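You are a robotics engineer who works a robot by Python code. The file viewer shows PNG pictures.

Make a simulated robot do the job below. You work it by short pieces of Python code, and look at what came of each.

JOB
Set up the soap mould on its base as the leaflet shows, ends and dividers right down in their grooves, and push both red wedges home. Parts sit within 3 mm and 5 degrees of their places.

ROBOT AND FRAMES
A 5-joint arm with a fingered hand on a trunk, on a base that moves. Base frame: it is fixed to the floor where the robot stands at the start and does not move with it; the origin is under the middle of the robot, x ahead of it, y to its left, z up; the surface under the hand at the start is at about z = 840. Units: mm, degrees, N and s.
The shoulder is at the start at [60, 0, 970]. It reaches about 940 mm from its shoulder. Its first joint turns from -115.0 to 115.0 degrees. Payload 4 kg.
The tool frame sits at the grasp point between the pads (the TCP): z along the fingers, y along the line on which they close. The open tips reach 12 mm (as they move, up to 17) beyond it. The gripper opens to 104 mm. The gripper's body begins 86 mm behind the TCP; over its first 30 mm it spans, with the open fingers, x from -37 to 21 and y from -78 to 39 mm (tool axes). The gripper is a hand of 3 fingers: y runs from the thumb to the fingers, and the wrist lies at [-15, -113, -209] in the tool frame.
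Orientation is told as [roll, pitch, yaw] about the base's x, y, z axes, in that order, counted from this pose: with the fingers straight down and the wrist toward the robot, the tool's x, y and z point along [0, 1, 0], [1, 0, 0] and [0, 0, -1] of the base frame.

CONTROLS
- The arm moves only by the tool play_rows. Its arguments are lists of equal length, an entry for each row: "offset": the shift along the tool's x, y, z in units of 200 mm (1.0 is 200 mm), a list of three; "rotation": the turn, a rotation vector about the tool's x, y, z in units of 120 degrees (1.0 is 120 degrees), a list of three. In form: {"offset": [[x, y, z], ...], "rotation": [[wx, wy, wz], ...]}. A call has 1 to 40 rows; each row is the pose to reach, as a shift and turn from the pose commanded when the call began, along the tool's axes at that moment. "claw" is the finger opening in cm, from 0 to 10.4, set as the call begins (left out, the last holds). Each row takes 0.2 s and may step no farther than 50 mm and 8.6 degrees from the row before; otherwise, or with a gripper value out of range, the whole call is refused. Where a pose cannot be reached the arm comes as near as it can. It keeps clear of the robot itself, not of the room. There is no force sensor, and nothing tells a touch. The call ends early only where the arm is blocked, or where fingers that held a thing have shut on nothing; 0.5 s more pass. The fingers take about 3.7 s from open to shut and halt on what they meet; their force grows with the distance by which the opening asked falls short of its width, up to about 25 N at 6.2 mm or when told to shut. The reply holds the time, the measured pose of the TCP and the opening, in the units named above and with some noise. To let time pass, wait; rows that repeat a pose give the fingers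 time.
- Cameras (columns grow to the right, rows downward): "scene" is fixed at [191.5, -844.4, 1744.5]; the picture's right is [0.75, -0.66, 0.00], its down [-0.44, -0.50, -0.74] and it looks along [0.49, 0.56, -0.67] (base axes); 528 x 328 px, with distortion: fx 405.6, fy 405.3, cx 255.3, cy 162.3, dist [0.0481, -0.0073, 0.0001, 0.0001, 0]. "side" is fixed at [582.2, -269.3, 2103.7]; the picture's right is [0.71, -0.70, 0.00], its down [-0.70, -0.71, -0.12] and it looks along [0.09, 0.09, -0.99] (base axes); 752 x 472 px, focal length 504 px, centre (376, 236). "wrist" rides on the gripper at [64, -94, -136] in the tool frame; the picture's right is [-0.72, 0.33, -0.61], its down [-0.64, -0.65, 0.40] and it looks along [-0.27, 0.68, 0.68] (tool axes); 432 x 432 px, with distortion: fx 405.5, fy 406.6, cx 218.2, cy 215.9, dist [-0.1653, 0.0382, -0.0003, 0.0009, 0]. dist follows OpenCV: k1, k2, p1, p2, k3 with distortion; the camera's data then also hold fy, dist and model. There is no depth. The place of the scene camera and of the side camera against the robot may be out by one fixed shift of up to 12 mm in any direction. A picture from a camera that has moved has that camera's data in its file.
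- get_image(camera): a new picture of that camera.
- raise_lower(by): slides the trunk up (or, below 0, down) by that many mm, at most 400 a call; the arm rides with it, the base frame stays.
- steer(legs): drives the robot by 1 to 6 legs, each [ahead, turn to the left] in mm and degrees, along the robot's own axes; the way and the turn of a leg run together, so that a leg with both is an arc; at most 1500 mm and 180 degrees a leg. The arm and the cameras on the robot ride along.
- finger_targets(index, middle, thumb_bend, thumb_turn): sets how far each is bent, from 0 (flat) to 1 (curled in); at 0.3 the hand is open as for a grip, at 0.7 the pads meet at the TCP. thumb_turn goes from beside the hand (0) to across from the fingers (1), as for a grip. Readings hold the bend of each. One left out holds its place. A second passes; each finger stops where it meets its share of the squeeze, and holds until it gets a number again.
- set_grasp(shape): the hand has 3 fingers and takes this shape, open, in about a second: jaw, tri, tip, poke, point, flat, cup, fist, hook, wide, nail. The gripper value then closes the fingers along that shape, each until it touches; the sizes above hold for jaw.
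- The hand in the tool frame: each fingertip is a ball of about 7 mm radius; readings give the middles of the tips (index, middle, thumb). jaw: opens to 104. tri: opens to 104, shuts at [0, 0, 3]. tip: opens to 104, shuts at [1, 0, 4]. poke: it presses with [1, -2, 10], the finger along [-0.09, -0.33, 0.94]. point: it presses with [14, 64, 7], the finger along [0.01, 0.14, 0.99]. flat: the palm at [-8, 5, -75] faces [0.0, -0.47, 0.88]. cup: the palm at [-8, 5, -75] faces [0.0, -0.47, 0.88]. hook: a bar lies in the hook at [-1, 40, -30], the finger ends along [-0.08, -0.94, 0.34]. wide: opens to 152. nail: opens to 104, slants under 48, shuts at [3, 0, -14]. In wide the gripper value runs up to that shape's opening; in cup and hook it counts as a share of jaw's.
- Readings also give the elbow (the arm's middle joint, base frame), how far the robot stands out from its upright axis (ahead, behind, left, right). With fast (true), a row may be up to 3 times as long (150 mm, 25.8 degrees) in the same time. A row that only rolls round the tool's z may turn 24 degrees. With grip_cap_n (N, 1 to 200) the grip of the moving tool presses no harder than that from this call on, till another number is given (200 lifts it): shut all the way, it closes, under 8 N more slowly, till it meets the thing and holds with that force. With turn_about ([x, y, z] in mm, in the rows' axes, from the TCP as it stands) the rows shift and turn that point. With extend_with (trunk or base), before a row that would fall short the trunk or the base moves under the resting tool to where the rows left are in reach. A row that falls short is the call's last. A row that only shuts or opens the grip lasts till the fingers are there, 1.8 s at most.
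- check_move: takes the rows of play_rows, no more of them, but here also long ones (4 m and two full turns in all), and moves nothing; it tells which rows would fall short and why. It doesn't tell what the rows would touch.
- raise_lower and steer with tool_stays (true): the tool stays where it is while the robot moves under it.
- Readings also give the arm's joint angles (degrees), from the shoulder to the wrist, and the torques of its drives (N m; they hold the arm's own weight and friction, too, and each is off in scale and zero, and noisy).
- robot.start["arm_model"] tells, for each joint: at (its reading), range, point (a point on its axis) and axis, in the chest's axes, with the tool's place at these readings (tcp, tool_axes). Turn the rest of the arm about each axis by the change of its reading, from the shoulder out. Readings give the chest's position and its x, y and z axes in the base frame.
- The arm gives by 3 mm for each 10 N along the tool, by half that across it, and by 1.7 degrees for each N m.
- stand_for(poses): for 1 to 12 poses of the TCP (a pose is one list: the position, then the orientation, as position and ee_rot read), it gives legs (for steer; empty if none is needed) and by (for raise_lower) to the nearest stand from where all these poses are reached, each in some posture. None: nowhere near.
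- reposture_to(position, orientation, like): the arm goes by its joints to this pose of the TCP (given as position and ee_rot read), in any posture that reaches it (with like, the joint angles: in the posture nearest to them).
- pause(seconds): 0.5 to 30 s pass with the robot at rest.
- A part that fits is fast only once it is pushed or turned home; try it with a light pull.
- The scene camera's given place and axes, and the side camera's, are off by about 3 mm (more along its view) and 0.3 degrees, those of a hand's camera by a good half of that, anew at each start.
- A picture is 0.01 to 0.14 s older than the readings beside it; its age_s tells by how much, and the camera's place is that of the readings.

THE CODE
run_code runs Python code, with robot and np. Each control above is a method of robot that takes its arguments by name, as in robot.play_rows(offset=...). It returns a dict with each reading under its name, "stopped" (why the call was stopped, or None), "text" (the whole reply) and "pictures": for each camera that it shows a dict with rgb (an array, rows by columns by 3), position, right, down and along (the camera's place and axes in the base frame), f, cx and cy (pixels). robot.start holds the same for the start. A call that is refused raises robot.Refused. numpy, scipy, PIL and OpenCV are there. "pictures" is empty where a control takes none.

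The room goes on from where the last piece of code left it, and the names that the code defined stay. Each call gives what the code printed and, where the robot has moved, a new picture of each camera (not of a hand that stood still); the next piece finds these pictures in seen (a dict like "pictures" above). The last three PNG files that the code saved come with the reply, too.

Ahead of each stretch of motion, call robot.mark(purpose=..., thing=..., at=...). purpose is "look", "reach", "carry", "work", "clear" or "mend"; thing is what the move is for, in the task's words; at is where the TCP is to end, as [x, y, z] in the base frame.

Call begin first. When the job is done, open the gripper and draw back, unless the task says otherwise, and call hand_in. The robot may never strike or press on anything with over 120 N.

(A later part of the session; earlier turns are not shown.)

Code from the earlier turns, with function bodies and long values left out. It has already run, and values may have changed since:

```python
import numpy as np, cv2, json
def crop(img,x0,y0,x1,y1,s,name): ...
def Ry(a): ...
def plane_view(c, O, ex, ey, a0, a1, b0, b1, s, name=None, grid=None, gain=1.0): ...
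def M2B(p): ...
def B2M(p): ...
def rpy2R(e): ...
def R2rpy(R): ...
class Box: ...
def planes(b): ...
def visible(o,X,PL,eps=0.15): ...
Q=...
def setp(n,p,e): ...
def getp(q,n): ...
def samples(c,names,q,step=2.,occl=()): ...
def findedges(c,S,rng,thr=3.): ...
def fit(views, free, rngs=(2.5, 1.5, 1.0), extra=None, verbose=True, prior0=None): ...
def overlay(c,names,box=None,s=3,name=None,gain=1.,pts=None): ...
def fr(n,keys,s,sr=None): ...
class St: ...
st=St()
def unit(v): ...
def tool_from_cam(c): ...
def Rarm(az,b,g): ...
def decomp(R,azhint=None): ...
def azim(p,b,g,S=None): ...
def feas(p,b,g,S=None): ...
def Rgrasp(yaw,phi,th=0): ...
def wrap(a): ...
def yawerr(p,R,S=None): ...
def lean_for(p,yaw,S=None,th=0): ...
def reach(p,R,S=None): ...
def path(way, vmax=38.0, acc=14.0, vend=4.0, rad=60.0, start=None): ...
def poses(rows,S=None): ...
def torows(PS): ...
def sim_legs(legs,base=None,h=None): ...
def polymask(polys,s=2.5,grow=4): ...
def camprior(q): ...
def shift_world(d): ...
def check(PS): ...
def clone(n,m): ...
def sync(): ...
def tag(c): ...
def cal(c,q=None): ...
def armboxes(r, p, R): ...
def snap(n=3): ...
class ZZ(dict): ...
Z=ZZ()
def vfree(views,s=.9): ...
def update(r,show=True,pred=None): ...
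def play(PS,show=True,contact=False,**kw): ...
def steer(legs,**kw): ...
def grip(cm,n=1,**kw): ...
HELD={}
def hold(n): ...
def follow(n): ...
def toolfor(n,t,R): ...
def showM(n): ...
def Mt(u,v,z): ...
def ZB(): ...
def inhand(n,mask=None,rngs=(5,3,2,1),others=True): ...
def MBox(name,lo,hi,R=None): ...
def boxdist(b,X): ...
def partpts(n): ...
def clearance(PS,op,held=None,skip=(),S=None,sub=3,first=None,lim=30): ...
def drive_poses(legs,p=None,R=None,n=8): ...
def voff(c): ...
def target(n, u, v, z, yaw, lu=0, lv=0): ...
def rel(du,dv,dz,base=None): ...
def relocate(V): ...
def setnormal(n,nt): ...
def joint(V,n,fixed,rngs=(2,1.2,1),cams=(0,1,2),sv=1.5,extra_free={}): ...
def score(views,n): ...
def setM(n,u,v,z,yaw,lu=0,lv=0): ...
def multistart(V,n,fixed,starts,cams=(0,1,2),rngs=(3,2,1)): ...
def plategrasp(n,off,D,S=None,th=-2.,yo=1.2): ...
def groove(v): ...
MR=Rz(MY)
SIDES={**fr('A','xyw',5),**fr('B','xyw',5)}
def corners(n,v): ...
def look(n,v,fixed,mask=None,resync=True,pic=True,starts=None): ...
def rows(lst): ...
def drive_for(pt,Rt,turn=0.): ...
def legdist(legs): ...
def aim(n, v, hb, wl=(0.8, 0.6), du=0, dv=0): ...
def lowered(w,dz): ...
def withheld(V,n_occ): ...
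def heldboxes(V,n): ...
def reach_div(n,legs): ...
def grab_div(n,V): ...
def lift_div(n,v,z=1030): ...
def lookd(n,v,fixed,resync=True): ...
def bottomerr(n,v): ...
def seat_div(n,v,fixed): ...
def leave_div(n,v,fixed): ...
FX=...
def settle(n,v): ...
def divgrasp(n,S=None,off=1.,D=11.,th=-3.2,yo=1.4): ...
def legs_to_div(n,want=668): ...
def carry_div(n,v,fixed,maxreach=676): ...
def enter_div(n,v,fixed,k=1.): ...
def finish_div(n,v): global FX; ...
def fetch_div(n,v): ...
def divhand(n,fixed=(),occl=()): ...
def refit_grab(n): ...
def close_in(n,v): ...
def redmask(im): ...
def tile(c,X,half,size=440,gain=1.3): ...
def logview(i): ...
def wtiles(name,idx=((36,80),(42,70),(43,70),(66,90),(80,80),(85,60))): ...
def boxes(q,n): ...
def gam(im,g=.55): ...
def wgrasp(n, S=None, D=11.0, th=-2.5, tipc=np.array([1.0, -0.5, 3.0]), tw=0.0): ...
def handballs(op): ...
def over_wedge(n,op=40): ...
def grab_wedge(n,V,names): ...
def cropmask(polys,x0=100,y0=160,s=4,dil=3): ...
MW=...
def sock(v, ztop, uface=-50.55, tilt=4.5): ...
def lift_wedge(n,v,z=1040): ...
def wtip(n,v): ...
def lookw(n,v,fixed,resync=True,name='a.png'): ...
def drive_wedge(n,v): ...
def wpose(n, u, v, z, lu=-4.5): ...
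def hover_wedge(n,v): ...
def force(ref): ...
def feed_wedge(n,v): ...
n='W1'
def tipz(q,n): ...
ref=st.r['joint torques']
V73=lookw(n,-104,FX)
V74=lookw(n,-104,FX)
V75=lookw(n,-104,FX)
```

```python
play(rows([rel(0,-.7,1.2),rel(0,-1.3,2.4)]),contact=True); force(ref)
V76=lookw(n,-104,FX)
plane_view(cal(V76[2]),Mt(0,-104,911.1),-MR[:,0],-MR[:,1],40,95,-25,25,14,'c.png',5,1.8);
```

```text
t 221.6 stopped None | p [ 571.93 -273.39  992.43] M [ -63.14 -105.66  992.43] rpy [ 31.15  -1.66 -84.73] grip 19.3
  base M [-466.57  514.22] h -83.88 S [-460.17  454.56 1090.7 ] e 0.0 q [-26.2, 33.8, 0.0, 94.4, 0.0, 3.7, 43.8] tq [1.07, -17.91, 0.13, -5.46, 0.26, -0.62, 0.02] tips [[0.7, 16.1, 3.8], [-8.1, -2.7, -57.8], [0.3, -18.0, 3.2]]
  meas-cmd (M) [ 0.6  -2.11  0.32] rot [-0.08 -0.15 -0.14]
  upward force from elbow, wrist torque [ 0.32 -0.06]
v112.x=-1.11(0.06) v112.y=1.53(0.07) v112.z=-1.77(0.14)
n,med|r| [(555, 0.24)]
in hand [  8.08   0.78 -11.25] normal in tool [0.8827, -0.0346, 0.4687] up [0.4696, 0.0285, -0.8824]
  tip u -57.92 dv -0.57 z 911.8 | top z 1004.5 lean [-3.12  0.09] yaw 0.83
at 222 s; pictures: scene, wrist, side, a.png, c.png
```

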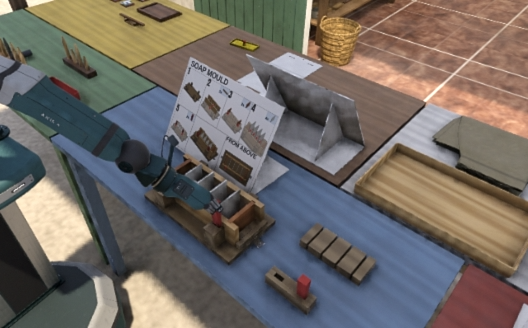

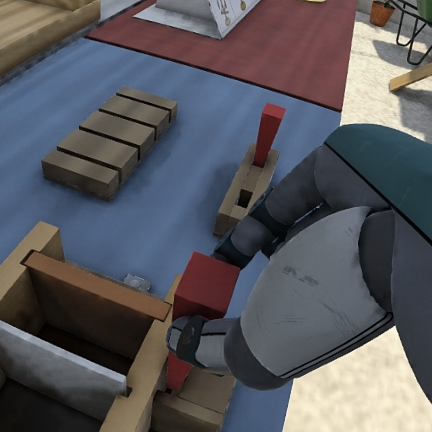

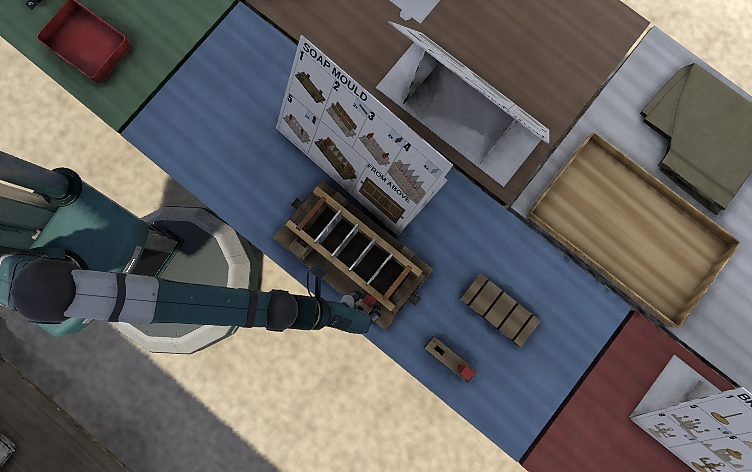

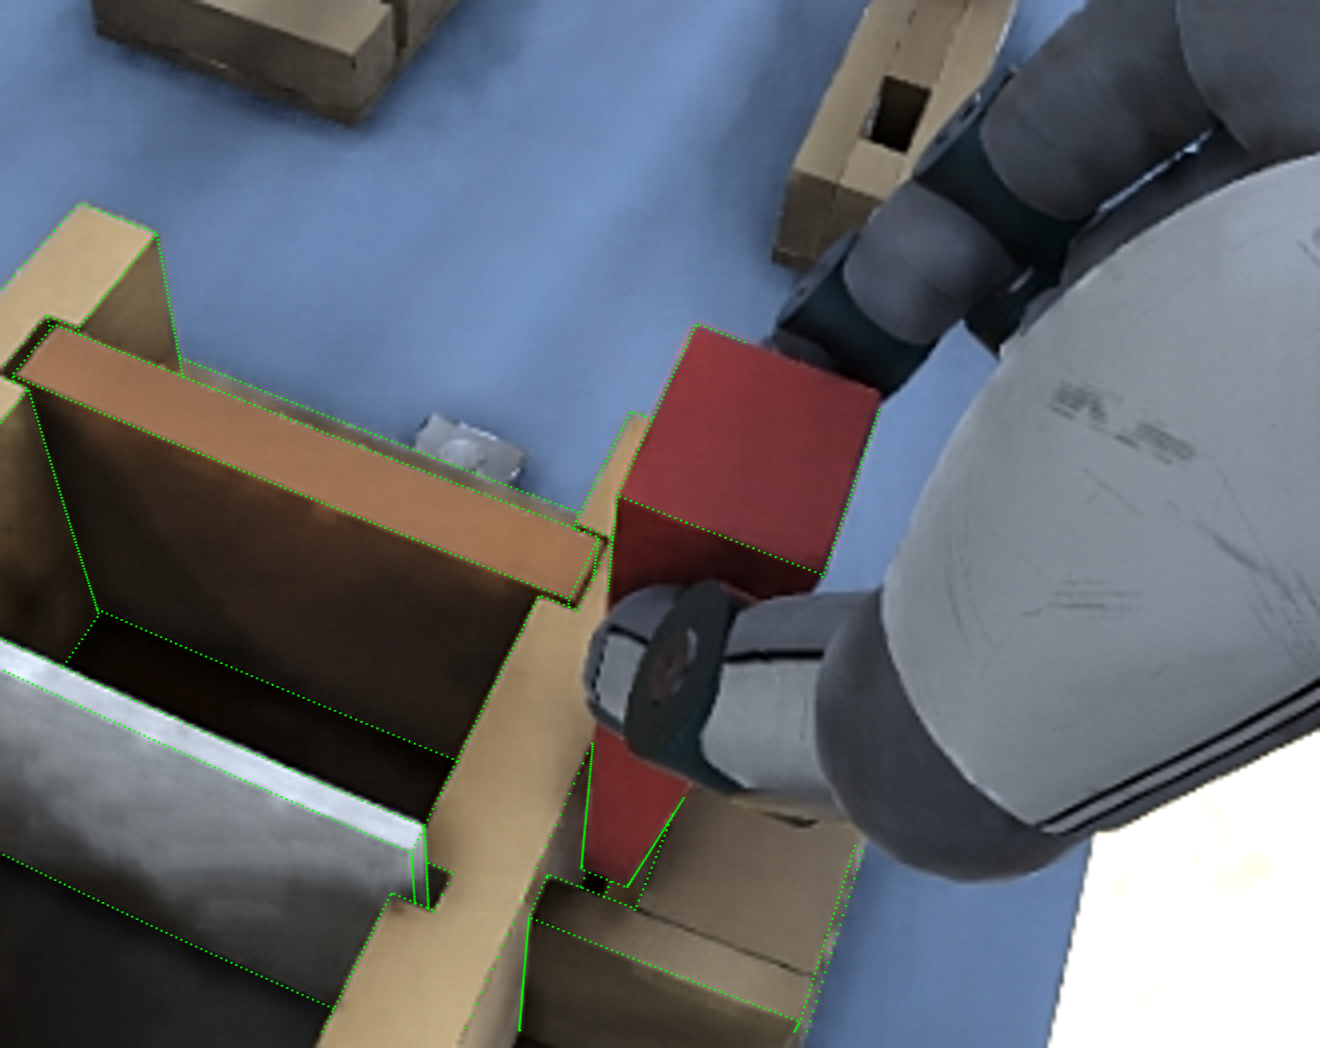

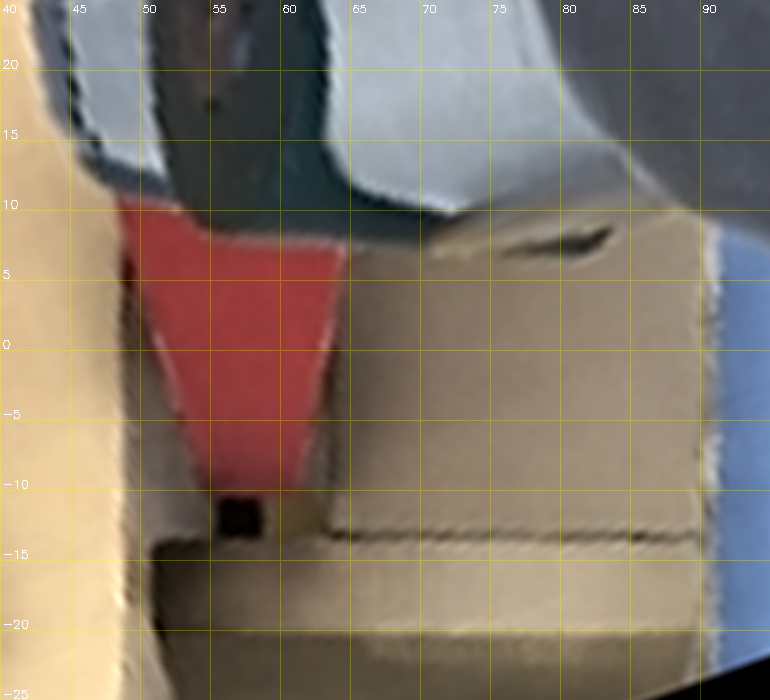

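```python
ref=st.r['joint torques']
play(rows([rel(.5,.9,0),rel(.8,1.0,-1.2),rel(.9,1.0,-3.)]),contact=True); force(ref)
V77=lookw(n,-104,FX)
plane_view(cal(V77[2]),Mt(0,-104,911.1),-MR[:,0],-MR[:,1],40,95,-25,25,14,'c.png',5,1.8);
```

```text
t 222.5 stopped None | p [ 572.56 -273.01  988.77] M [ -62.47 -105.36  988.77] rpy [ 31.11  -1.65 -84.57] grip 19.3
  base M [-466.77  514.64] h -83.88 S [-460.86  454.67 1090.2 ] e -0.8 q [-26.3, 34.1, 0.0, 94.6, 0.0, 3.2, 43.8] tq [0.75, -18.18, 0.21, -5.51, 0.25, -0.68, 0.03] tips [[0.7, 16.1, 3.8], [-8.1, -2.7, -57.8], [0.3, -18.0, 3.2]]
  meas-cmd (M) [ 0.69 -2.34  1.11] rot [0.   0.04 0.04]
  upward force from elbow, wrist torque [-0.11 -0.36]
v113.x=-1.36(0.06) v113.y=2.17(0.06) v113.z=-0.49(0.14)
n,med|r| [(560, 0.23)]
in hand [  8.07   0.83 -11.19] normal in tool [0.8822, -0.0405, 0.4691] up [0.4703, 0.0254, -0.8822]
  tip u -57.53 dv 0.09 z 909.4 | top z 1002.1 lean [-3.04  0.25] yaw 1.32
at 223 s; pictures: scene, wrist, side, a.png, c.png
```

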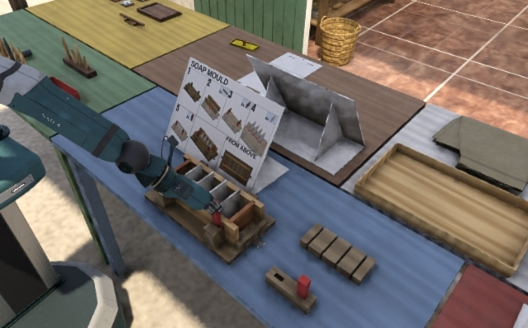

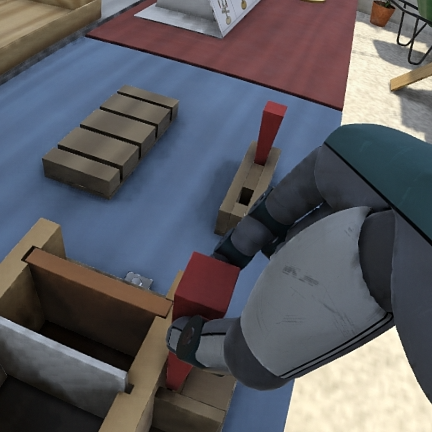

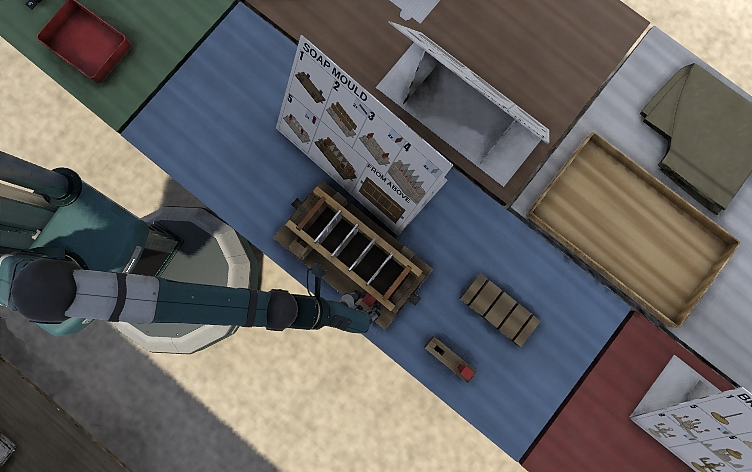

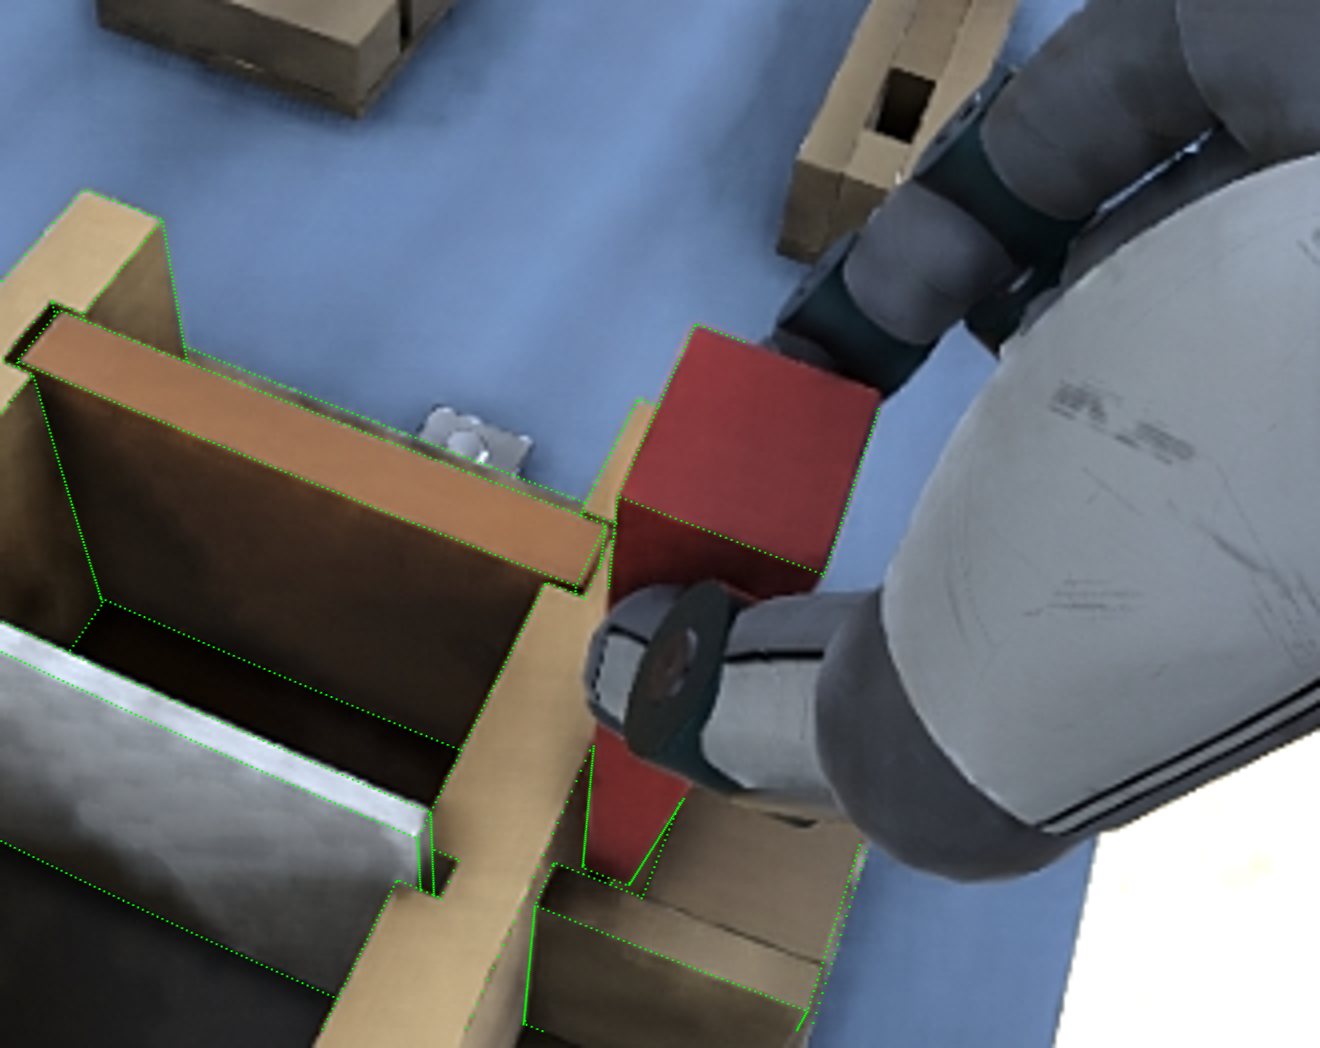

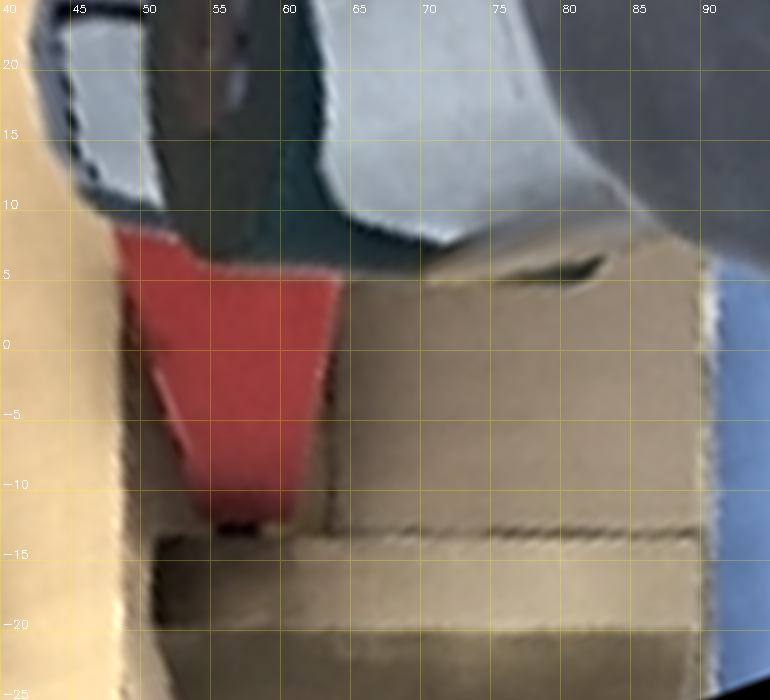

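```python
def slide_wedge(n,v,zend=860):
    ref=st.r['joint torques']; w1,e=wpose(n,-54.2,v,874,-4.3); w2,e=wpose(n,-54.0+.158*(872-zend),v,zend,-4.3); print('yaw err',e)
    robot.mark(purpose='work',thing='red wedge',at=w2[0].tolist())
    PS=poses(path([w1+(6,),w2],vmax=9,acc=3,vend=1.5)); res=clearance(PS,20,skip=(n,)); assert min([x[0] for x in res.values()]+[99])>2
    play(PS,contact=True); force(ref); return lookw(n,v,['B','M'])
V78=slide_wedge('W1',-104)
overlay(V78[2],['W1']+FX,(20,120,350,432),3.6,'a.png',1.3);
```

```text
yaw err 0.4254866539916975
clearance {'hand-D1': (13.3, 9), 'hand-A': (5.2, 9), 'hand-E1': (14.2, 9), 'hand-M': (14.1, 9)} rows 9 max reach 522
t 224.7 stopped None | p [ 574.24 -273.45  940.07] M [ -60.85 -105.99  940.07] rpy [ 31.91  -1.34 -85.27] grip 20.3
  base M [-466.82  514.65] h -83.88 S [-461.02  454.61 1090.2 ] e -1.0 q [-26.5, 39.2, 0.0, 95.5, 0.0, -3.0, 45.1] tq [0.54, -18.44, 0.28, -5.03, 0.28, -0.67, 0.04] tips [[0.7, 16.1, 3.8], [-8.1, -2.7, -57.8], [0.3, -17.5, 2.7]]
  meas-cmd (M) [-0.98 -2.54  1.31] rot [-0.01  0.45  0.2 ]
  upward force from elbow, wrist torque [1.08 0.06]
v114.x=0.43(0.07) v114.y=2.88(0.10) v114.z=-0.47(0.12)
n,med|r| [(204, 0.24)]
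in hand [  8.33   0.83 -11.7 ] normal in tool [0.8832, -0.035, 0.4676] up [0.4687, 0.0362, -0.8826]
  tip u -52.81 dv 1.30 z 861.4 | top z 953.9 lean [-3.96 -0.62] yaw 0.32
at 225 s; pictures: scene, wrist, side, a.png
```

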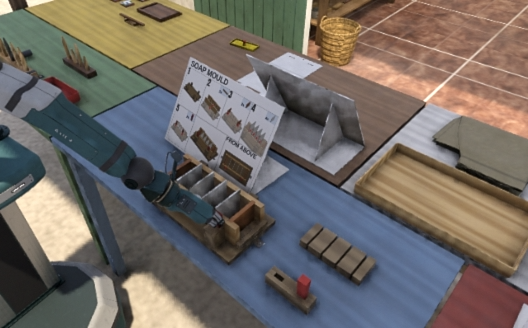

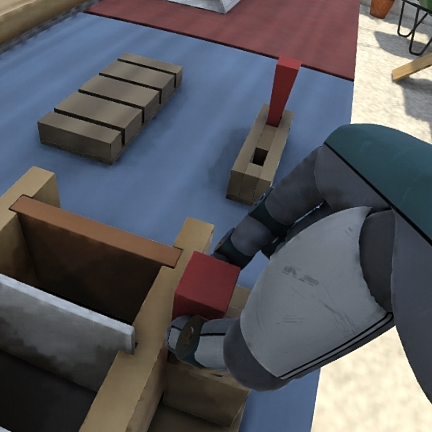

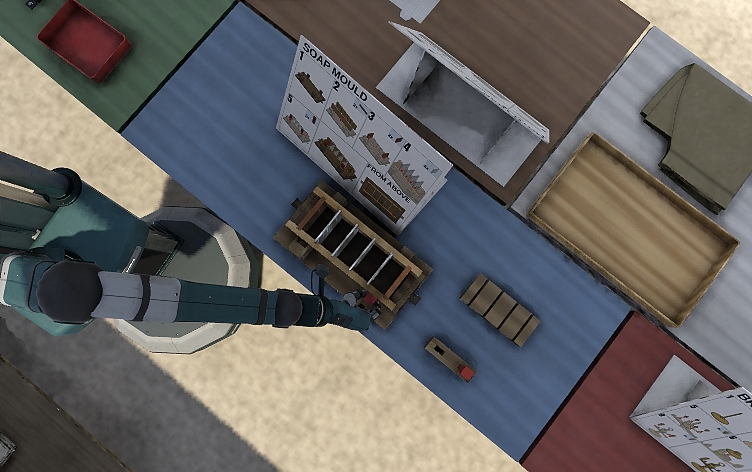

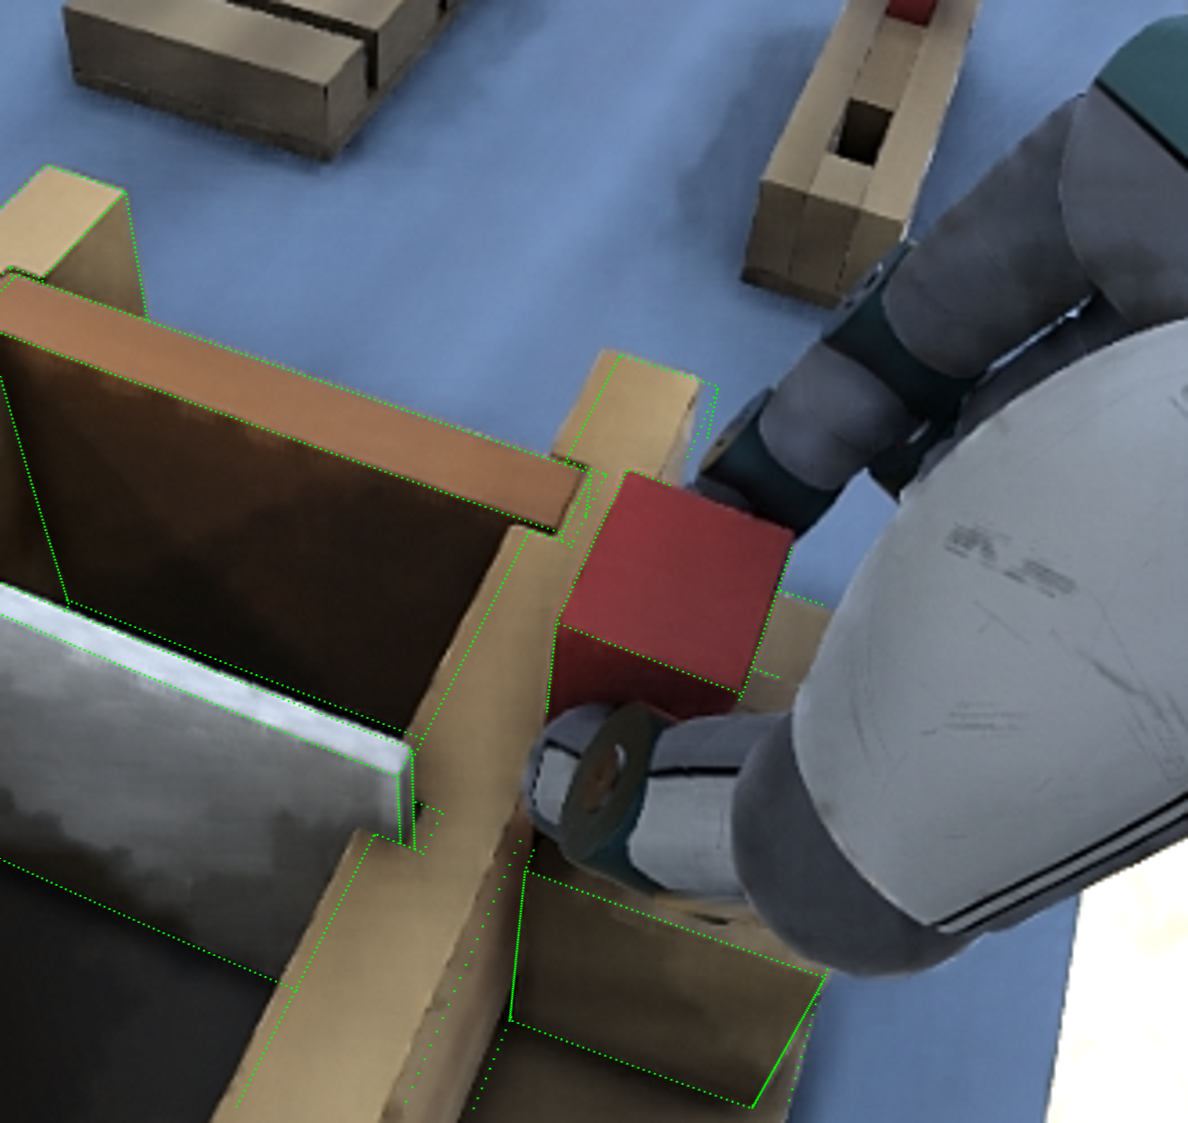

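```python
V=V78; vw=[(c,FX+['W1']) for c in V]; QS=dict(Q)
print({k:round(Q[k],2) for k in('ST','gd','EW','DW','SH','EH','DH','WT','WW','WH','Wt')},SIDES)
t,R=getp(Q,'A'); Q['A.x']+=1.; Q['A.w']+=.5; Q['E1.x']+=1
fit(vw,{**fr('A','xypw',2,1),**fr('B','xypw',1,.5),**fr('E1','xyw',2,1),**fr('D1','xyw',2,1),**vfree(vw,1.5)},(1.5,1,.8),prior0=Z)
for m in('A','B','E1','D1'): showM(m)
corners('E1',-130); corners('D1',-78)
overlay(V[2],['W1']+FX,(0,140,330,432),4,'a.png',1.3); crop(gam(np.asarray(V[2]['rgb'],float),.7),0,150,260,400,5,'b.png')
```

```text
{'ST': 7.9, 'gd': 6.06, 'EW': 47.52, 'DW': 47.5, 'SH': 69.53, 'EH': 69.92, 'DH': 84.0, 'WT': 10.54, 'WW': 11.66, 'WH': 92.81, 'Wt': 7.1} {'A.x': 5, 'A.y': 5, 'A.w': 5, 'B.x': 5, 'B.y': 5, 'B.w': 5}
A.x=581.80(0.07) A.y=-166.26(0.14) A.p=0.38(0.09) A.w=7.00(0.04) B.x=682.62(0.11) B.y=-154.21(0.12) B.p=-0.33(0.20) B.w=-173.61(0.05) E1.x=647.78(0.19) E1.y=-289.14(0.08) E1.w=-83.24(0.11) D1.x=641.30(0.10) D1.y=-237.76(0.08) D1.w=-83.48(0.13) v114.x=0.46(0.05) v114.y=2.73(0.11) v114.z=-0.70(0.16)
n,med|r| [(1612, 0.19), (578, 0.21), (641, 0.19)]
A M pos [-41.18  -0.35 925.93] yaw 0.48 top leans (u,v) deg [0.38 0.  ]
B M pos [ 60.36   0.18 926.49] yaw 179.88 top leans (u,v) deg [ 0.33 -0.  ]
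E1 M pos [  10.44 -129.92  927.61] yaw -89.76 top leans (u,v) deg [0. 0.]
D1 M pos [  9.83 -78.14 940.36] yaw -89.99 top leans (u,v) deg [0. 0.]
   far bottom  edge gap 0.29  dv 0.09  above floor 1.3
   near bottom edge gap 1.17  dv 0.20  above floor 1.3
   far top     edge gap 0.29  dv 0.09  above floor 71.2
   near top    edge gap 1.17  dv 0.20  above floor 71.2
   far bottom  edge gap 1.02  dv -0.31  above floor 0.0
   near bottom edge gap 1.02  dv 0.18  above floor 0.0
   far top     edge gap 1.02  dv -0.31  above floor 84.0
   near top    edge gap 1.02  dv 0.18  above floor 84.0
at 225 s; pictures: a.png, b.png
```

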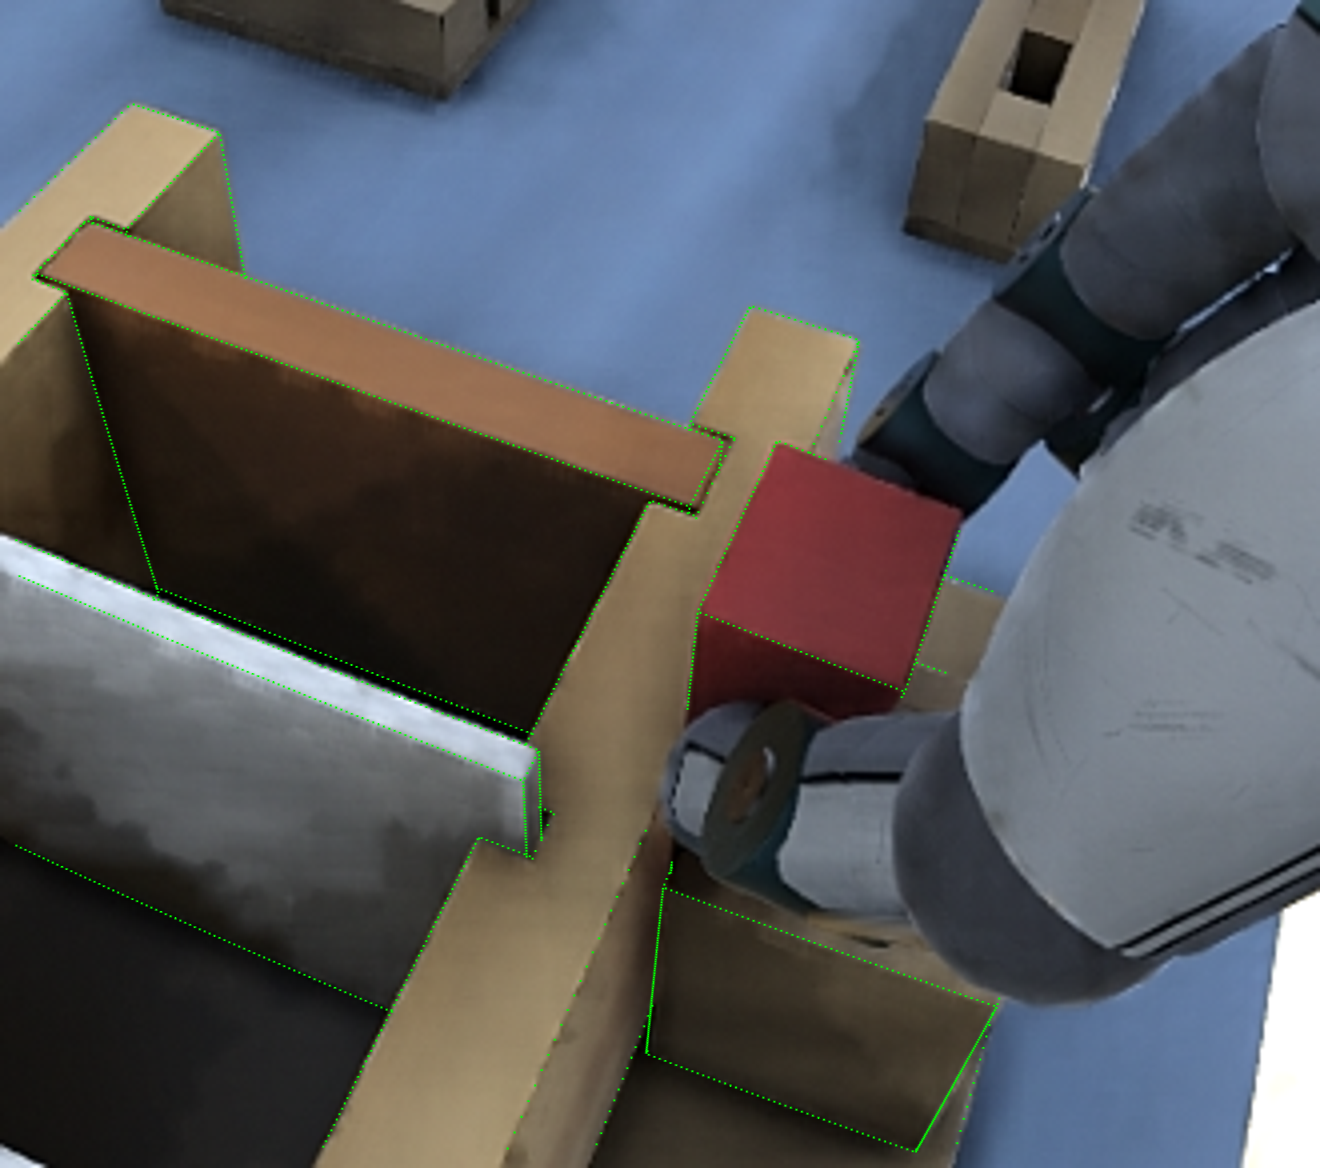

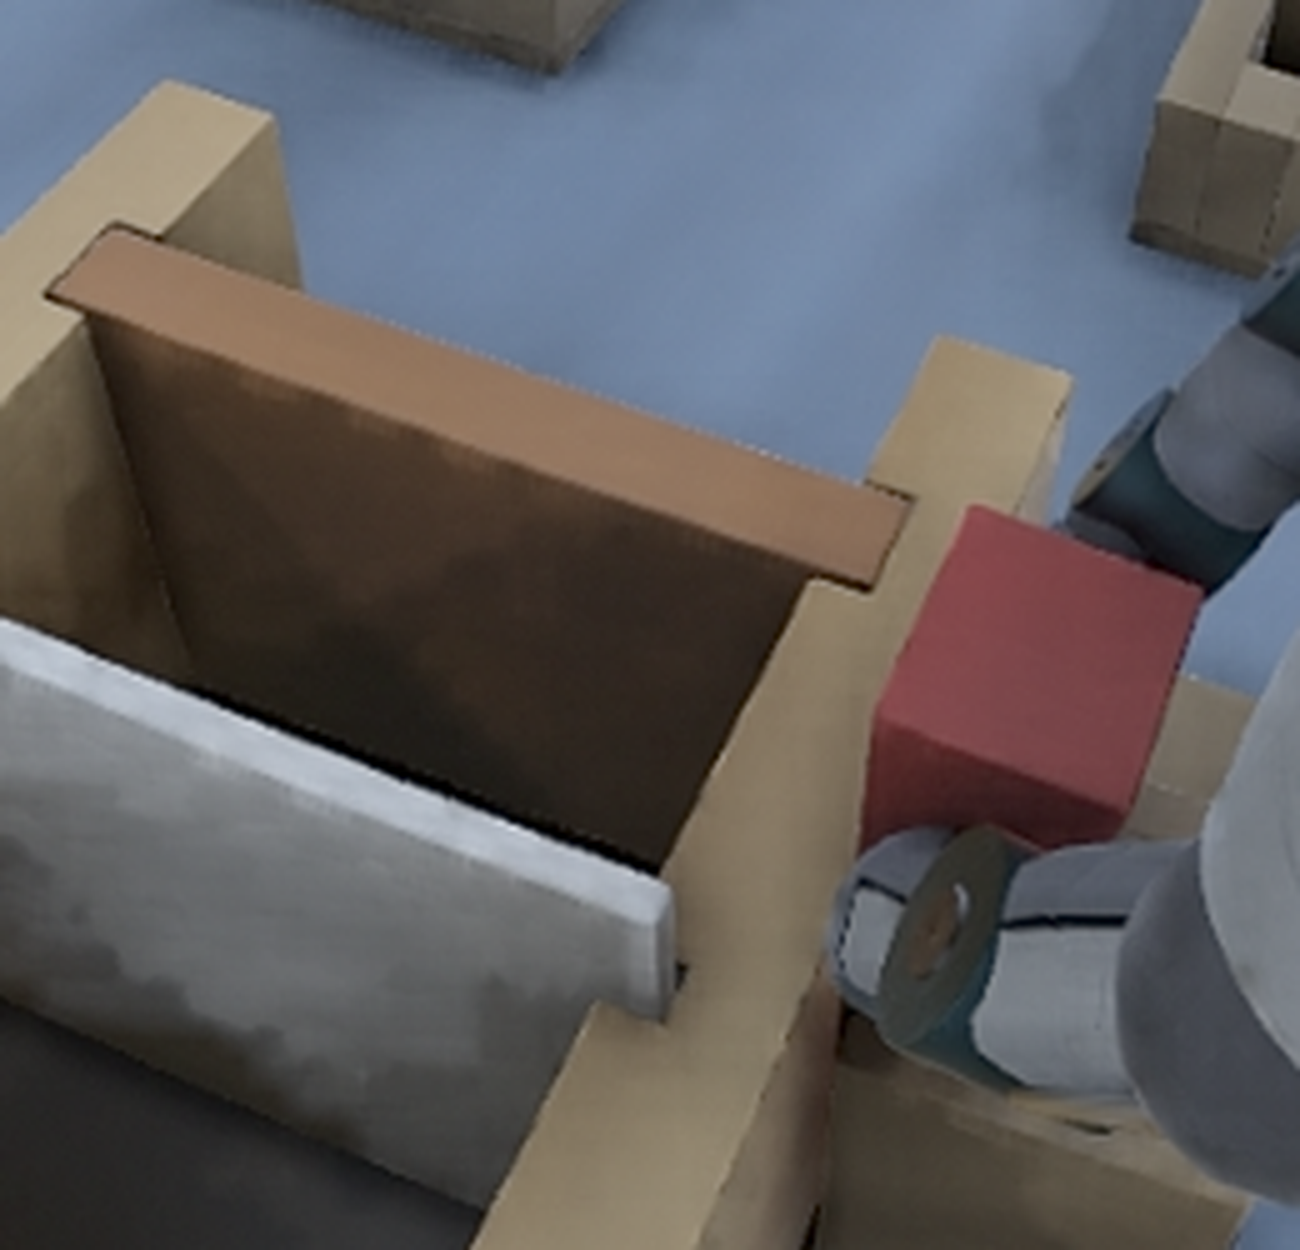

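```python
relocate(V78); st.cmd=(st.p.copy(),st.R.copy()); ref=st.r['joint torques']
play(rows([rel(.3,-.1,-2.5),rel(.6,-.2,-5.5),rel(.7,-.3,-8.5),rel(.7,-.3,-11)]),contact=True); force(ref)
def looks(n,v,near):
    cmd=st.cmd; follow(n); V=snap(); w=V[2]; w['mask']=MW
    fit([(dict(w,occl=[b for m in FX for b in boxes(Q,m)]),[n])],fr(n,'xyzrpw',3,.5),(4,3,2,1.2,.8),verbose=False)
    fit([(dict(w,occl=boxes(Q,n)),FX)],fr(w['id'],'xyz',1.5),(2.5,1.5,1),prior0=Z,verbose=False)
    for k,o in zip('xyz',voff(w)): Q[n+'.'+k]+=o
    vw=[(c,FX+[n]) for c in V]; f={**fr('A','xypw',1,.5),**fr('B','xypw',.5,.3),**fr(n,'xyzrpw',1,.3),**vfree(vw,1.5)}
    for m in near: f.update(fr(m,'xyw',1,1))
    fit(vw,f,(1.2,.8),prior0=Z,verbose=False); st.p=w['tool'][0]+voff(w); hold(n); print('tool',B2M(st.p))
    for m in['A','B']+near: showM(m)
    wtip(n,v); overlay(w,[n]+FX,(0,140,330,432),4,'a.png',1.3); return V
V79=looks('W1',-104,['E1','D1']); crop(gam(np.asarray(V79[2]['rgb'],float),.7),0,150,260,400,5,'b.png')
```

```text
t 225.7 stopped None | p [ 575.87 -272.18  933.  ] M [ -59.08 -104.91  933.  ] rpy [ 32.15  -1.57 -85.27] grip 21.5
  base M [-466.85  515.3 ] h -83.88 S [-460.49  455.62 1089.7 ] e -0.1 q [-26.6, 40.1, 0.0, 95.4, 0.0, -4.1, 45.1] tq [-0.19, -13.13, 0.09, -2.55, 0.26, 0.31, -0.12] tips [[0.0, 15.5, 4.1], [-8.1, -2.7, -57.8], [1.1, -17.5, 1.6]]
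  meas-cmd (M) [ 0.3  -1.27  4.64] rot [-0.24 -0.23 -0.17]
  upward force from elbow, wrist torque [5.6  5.79]
in hand [  8.84   0.89 -12.97] normal in tool [0.8841, -0.0307, 0.4664] up [0.4673, 0.0375, -0.8833]
tool [ -59.55 -103.29  933.75]
A M pos [-40.07  -0.1  925.93] yaw 0.06 top leans (u,v) deg [0.21 0.  ]
B M pos [ 60.4    0.25 926.49] yaw 179.92 top leans (u,v) deg [ 0.36 -0.  ]
E1 M pos [  10.43 -129.84  927.61] yaw -89.88 top leans (u,v) deg [0. 0.]
D1 M pos [  9.81 -78.   940.36] yaw -90.04 top leans (u,v) deg [0. 0.]
  tip u -52.05 dv 0.96 z 856.9 | top z 949.5 lean [-4.28 -0.45] yaw 0.10
at 226 s; pictures: scene, wrist, side, a.png, b.png
```

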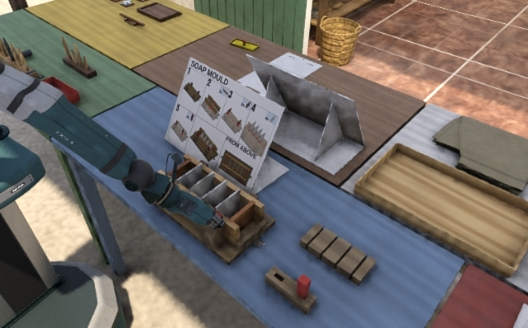

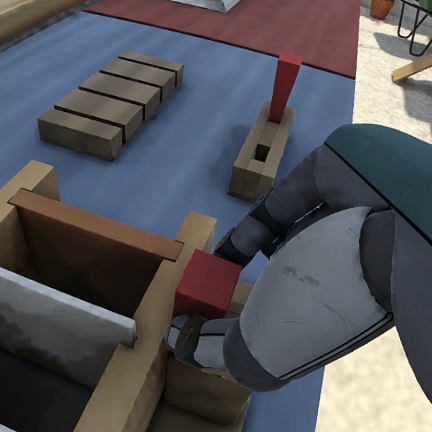

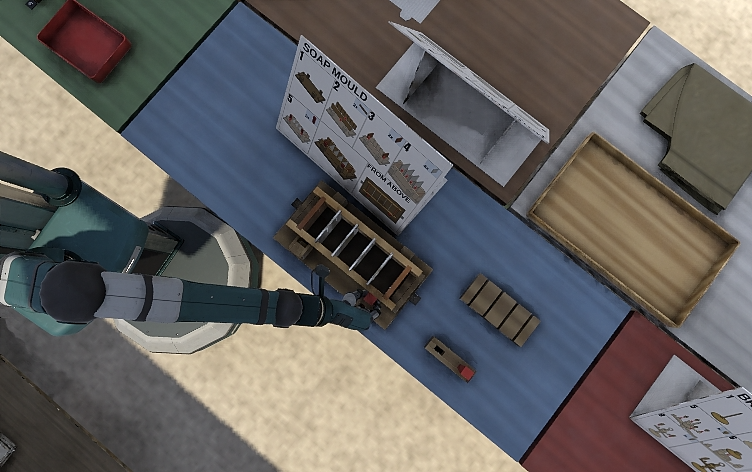

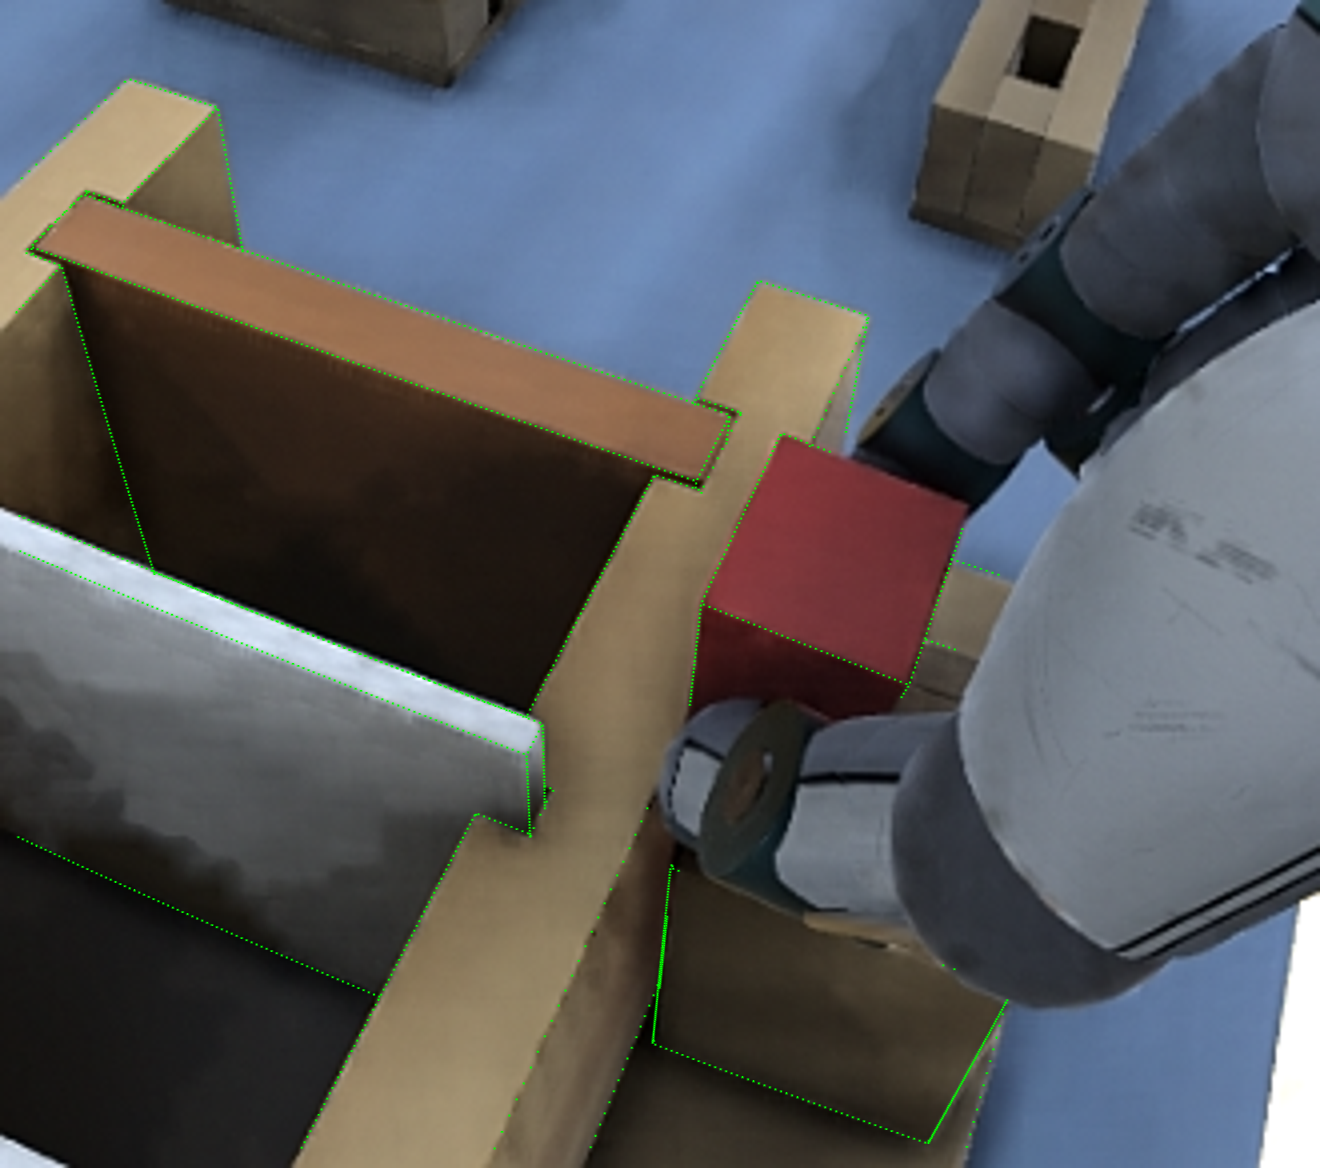

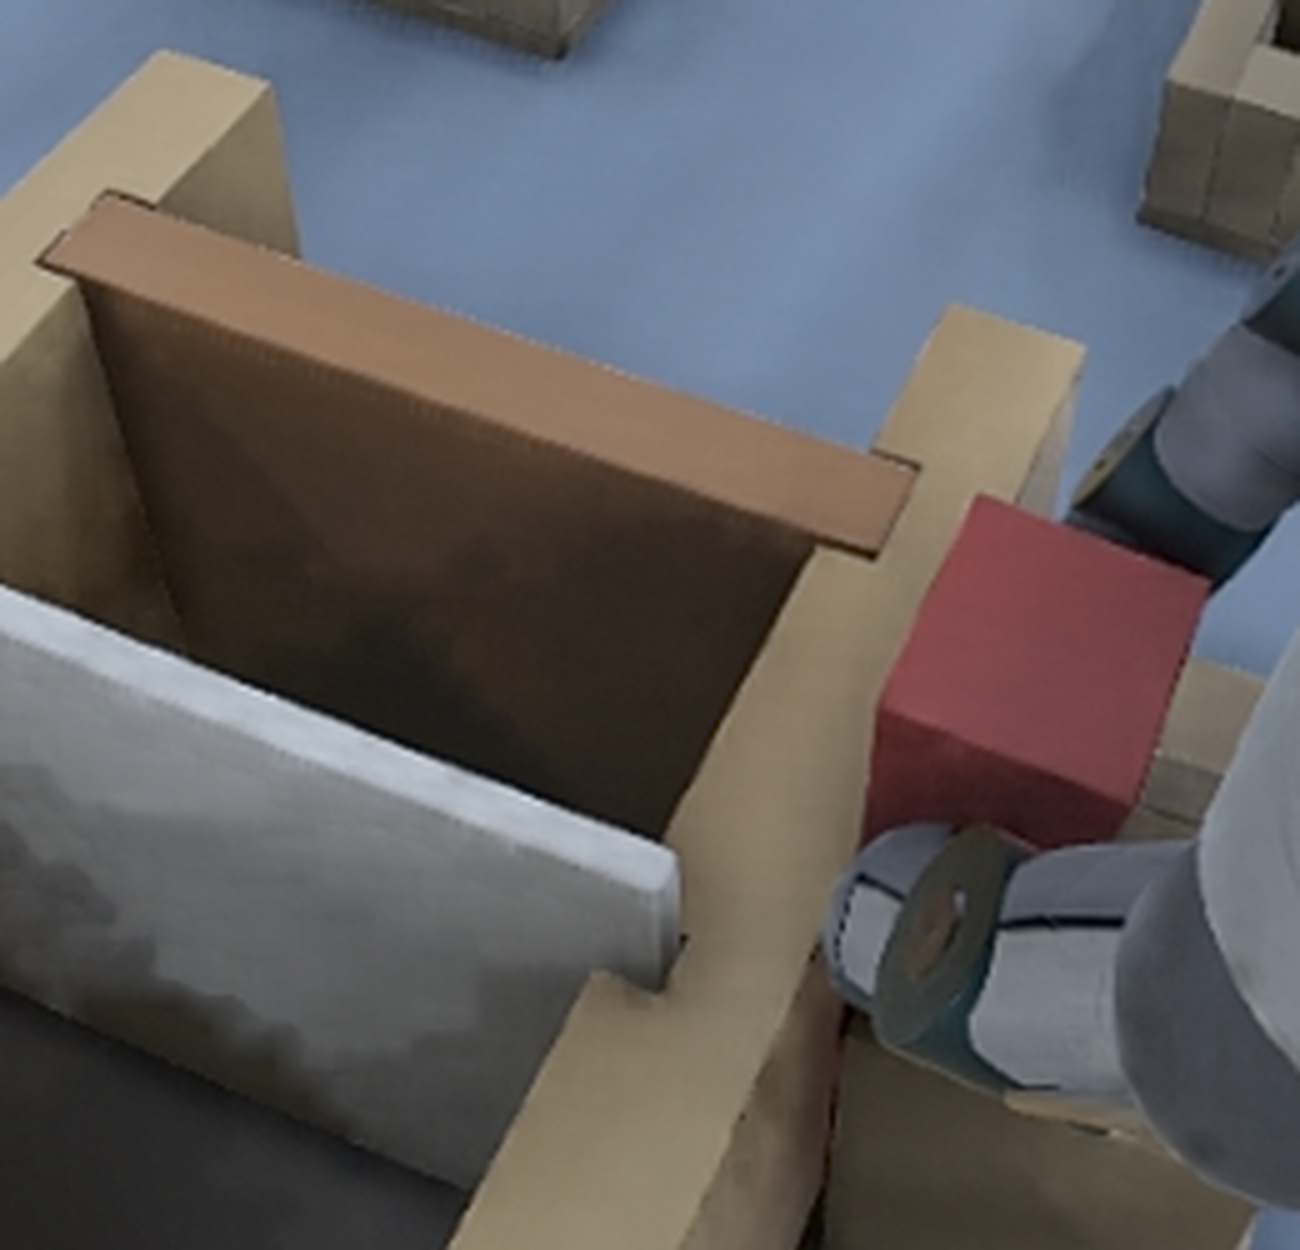

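```python
st.cmd=(st.p.copy(),st.R.copy())
play(rows([rel(0,0,-1),rel(0,0,-3),rel(0,0,-5.5),rel(0,0,-8)]),contact=True,claw=0.,grip_cap_n=24); force(ref)
V80=looks('W1',-104,['E1','D1'])
```

```text
t 227.0 stopped None | p [ 575.41 -272.34  931.42] M [ -59.55 -105.01  931.42] rpy [ 32.36  -1.84 -85.22] grip 19.5
  base M [-467.69  515.4 ] h -83.88 S [-461.73  455.47 1089.3 ] e -0.7 q [-26.6, 40.4, 0.0, 95.5, 0.0, -4.9, 45.2] tq [-1.44, -7.26, 0.07, 1.3, 0.26, 1.66, -0.3] tips [[1.1, 15.0, 2.6], [-8.1, -2.7, -57.8], [1.6, -16.5, 2.6]]
  meas-cmd (M) [-0.   -1.73  5.67] rot [-0.28 -0.2   0.02]
  upward force from elbow, wrist torque [14.35 13.69]
in hand [ 10.32   0.69 -14.59] normal in tool [0.8839, -0.0263, 0.4669] up [0.4676, 0.0377, -0.8831]
tool [ -59.73 -103.12  931.24]
A M pos [-39.82   0.03 925.93] yaw -0.01 top leans (u,v) deg [ 0.24 -0.  ]
B M pos [ 60.41   0.3  926.49] yaw 179.92 top leans (u,v) deg [ 0.38 -0.  ]
E1 M pos [  10.59 -129.66  927.61] yaw -89.90 top leans (u,v) deg [0. 0.]
D1 M pos [  9.76 -77.94 940.36] yaw -90.03 top leans (u,v) deg [0. 0.]
  tip u -51.60 dv 1.05 z 856.6 | top z 949.1 lean [-4.46 -0.19] yaw -0.08
at 227 s; pictures: scene, wrist, side, a.png
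```

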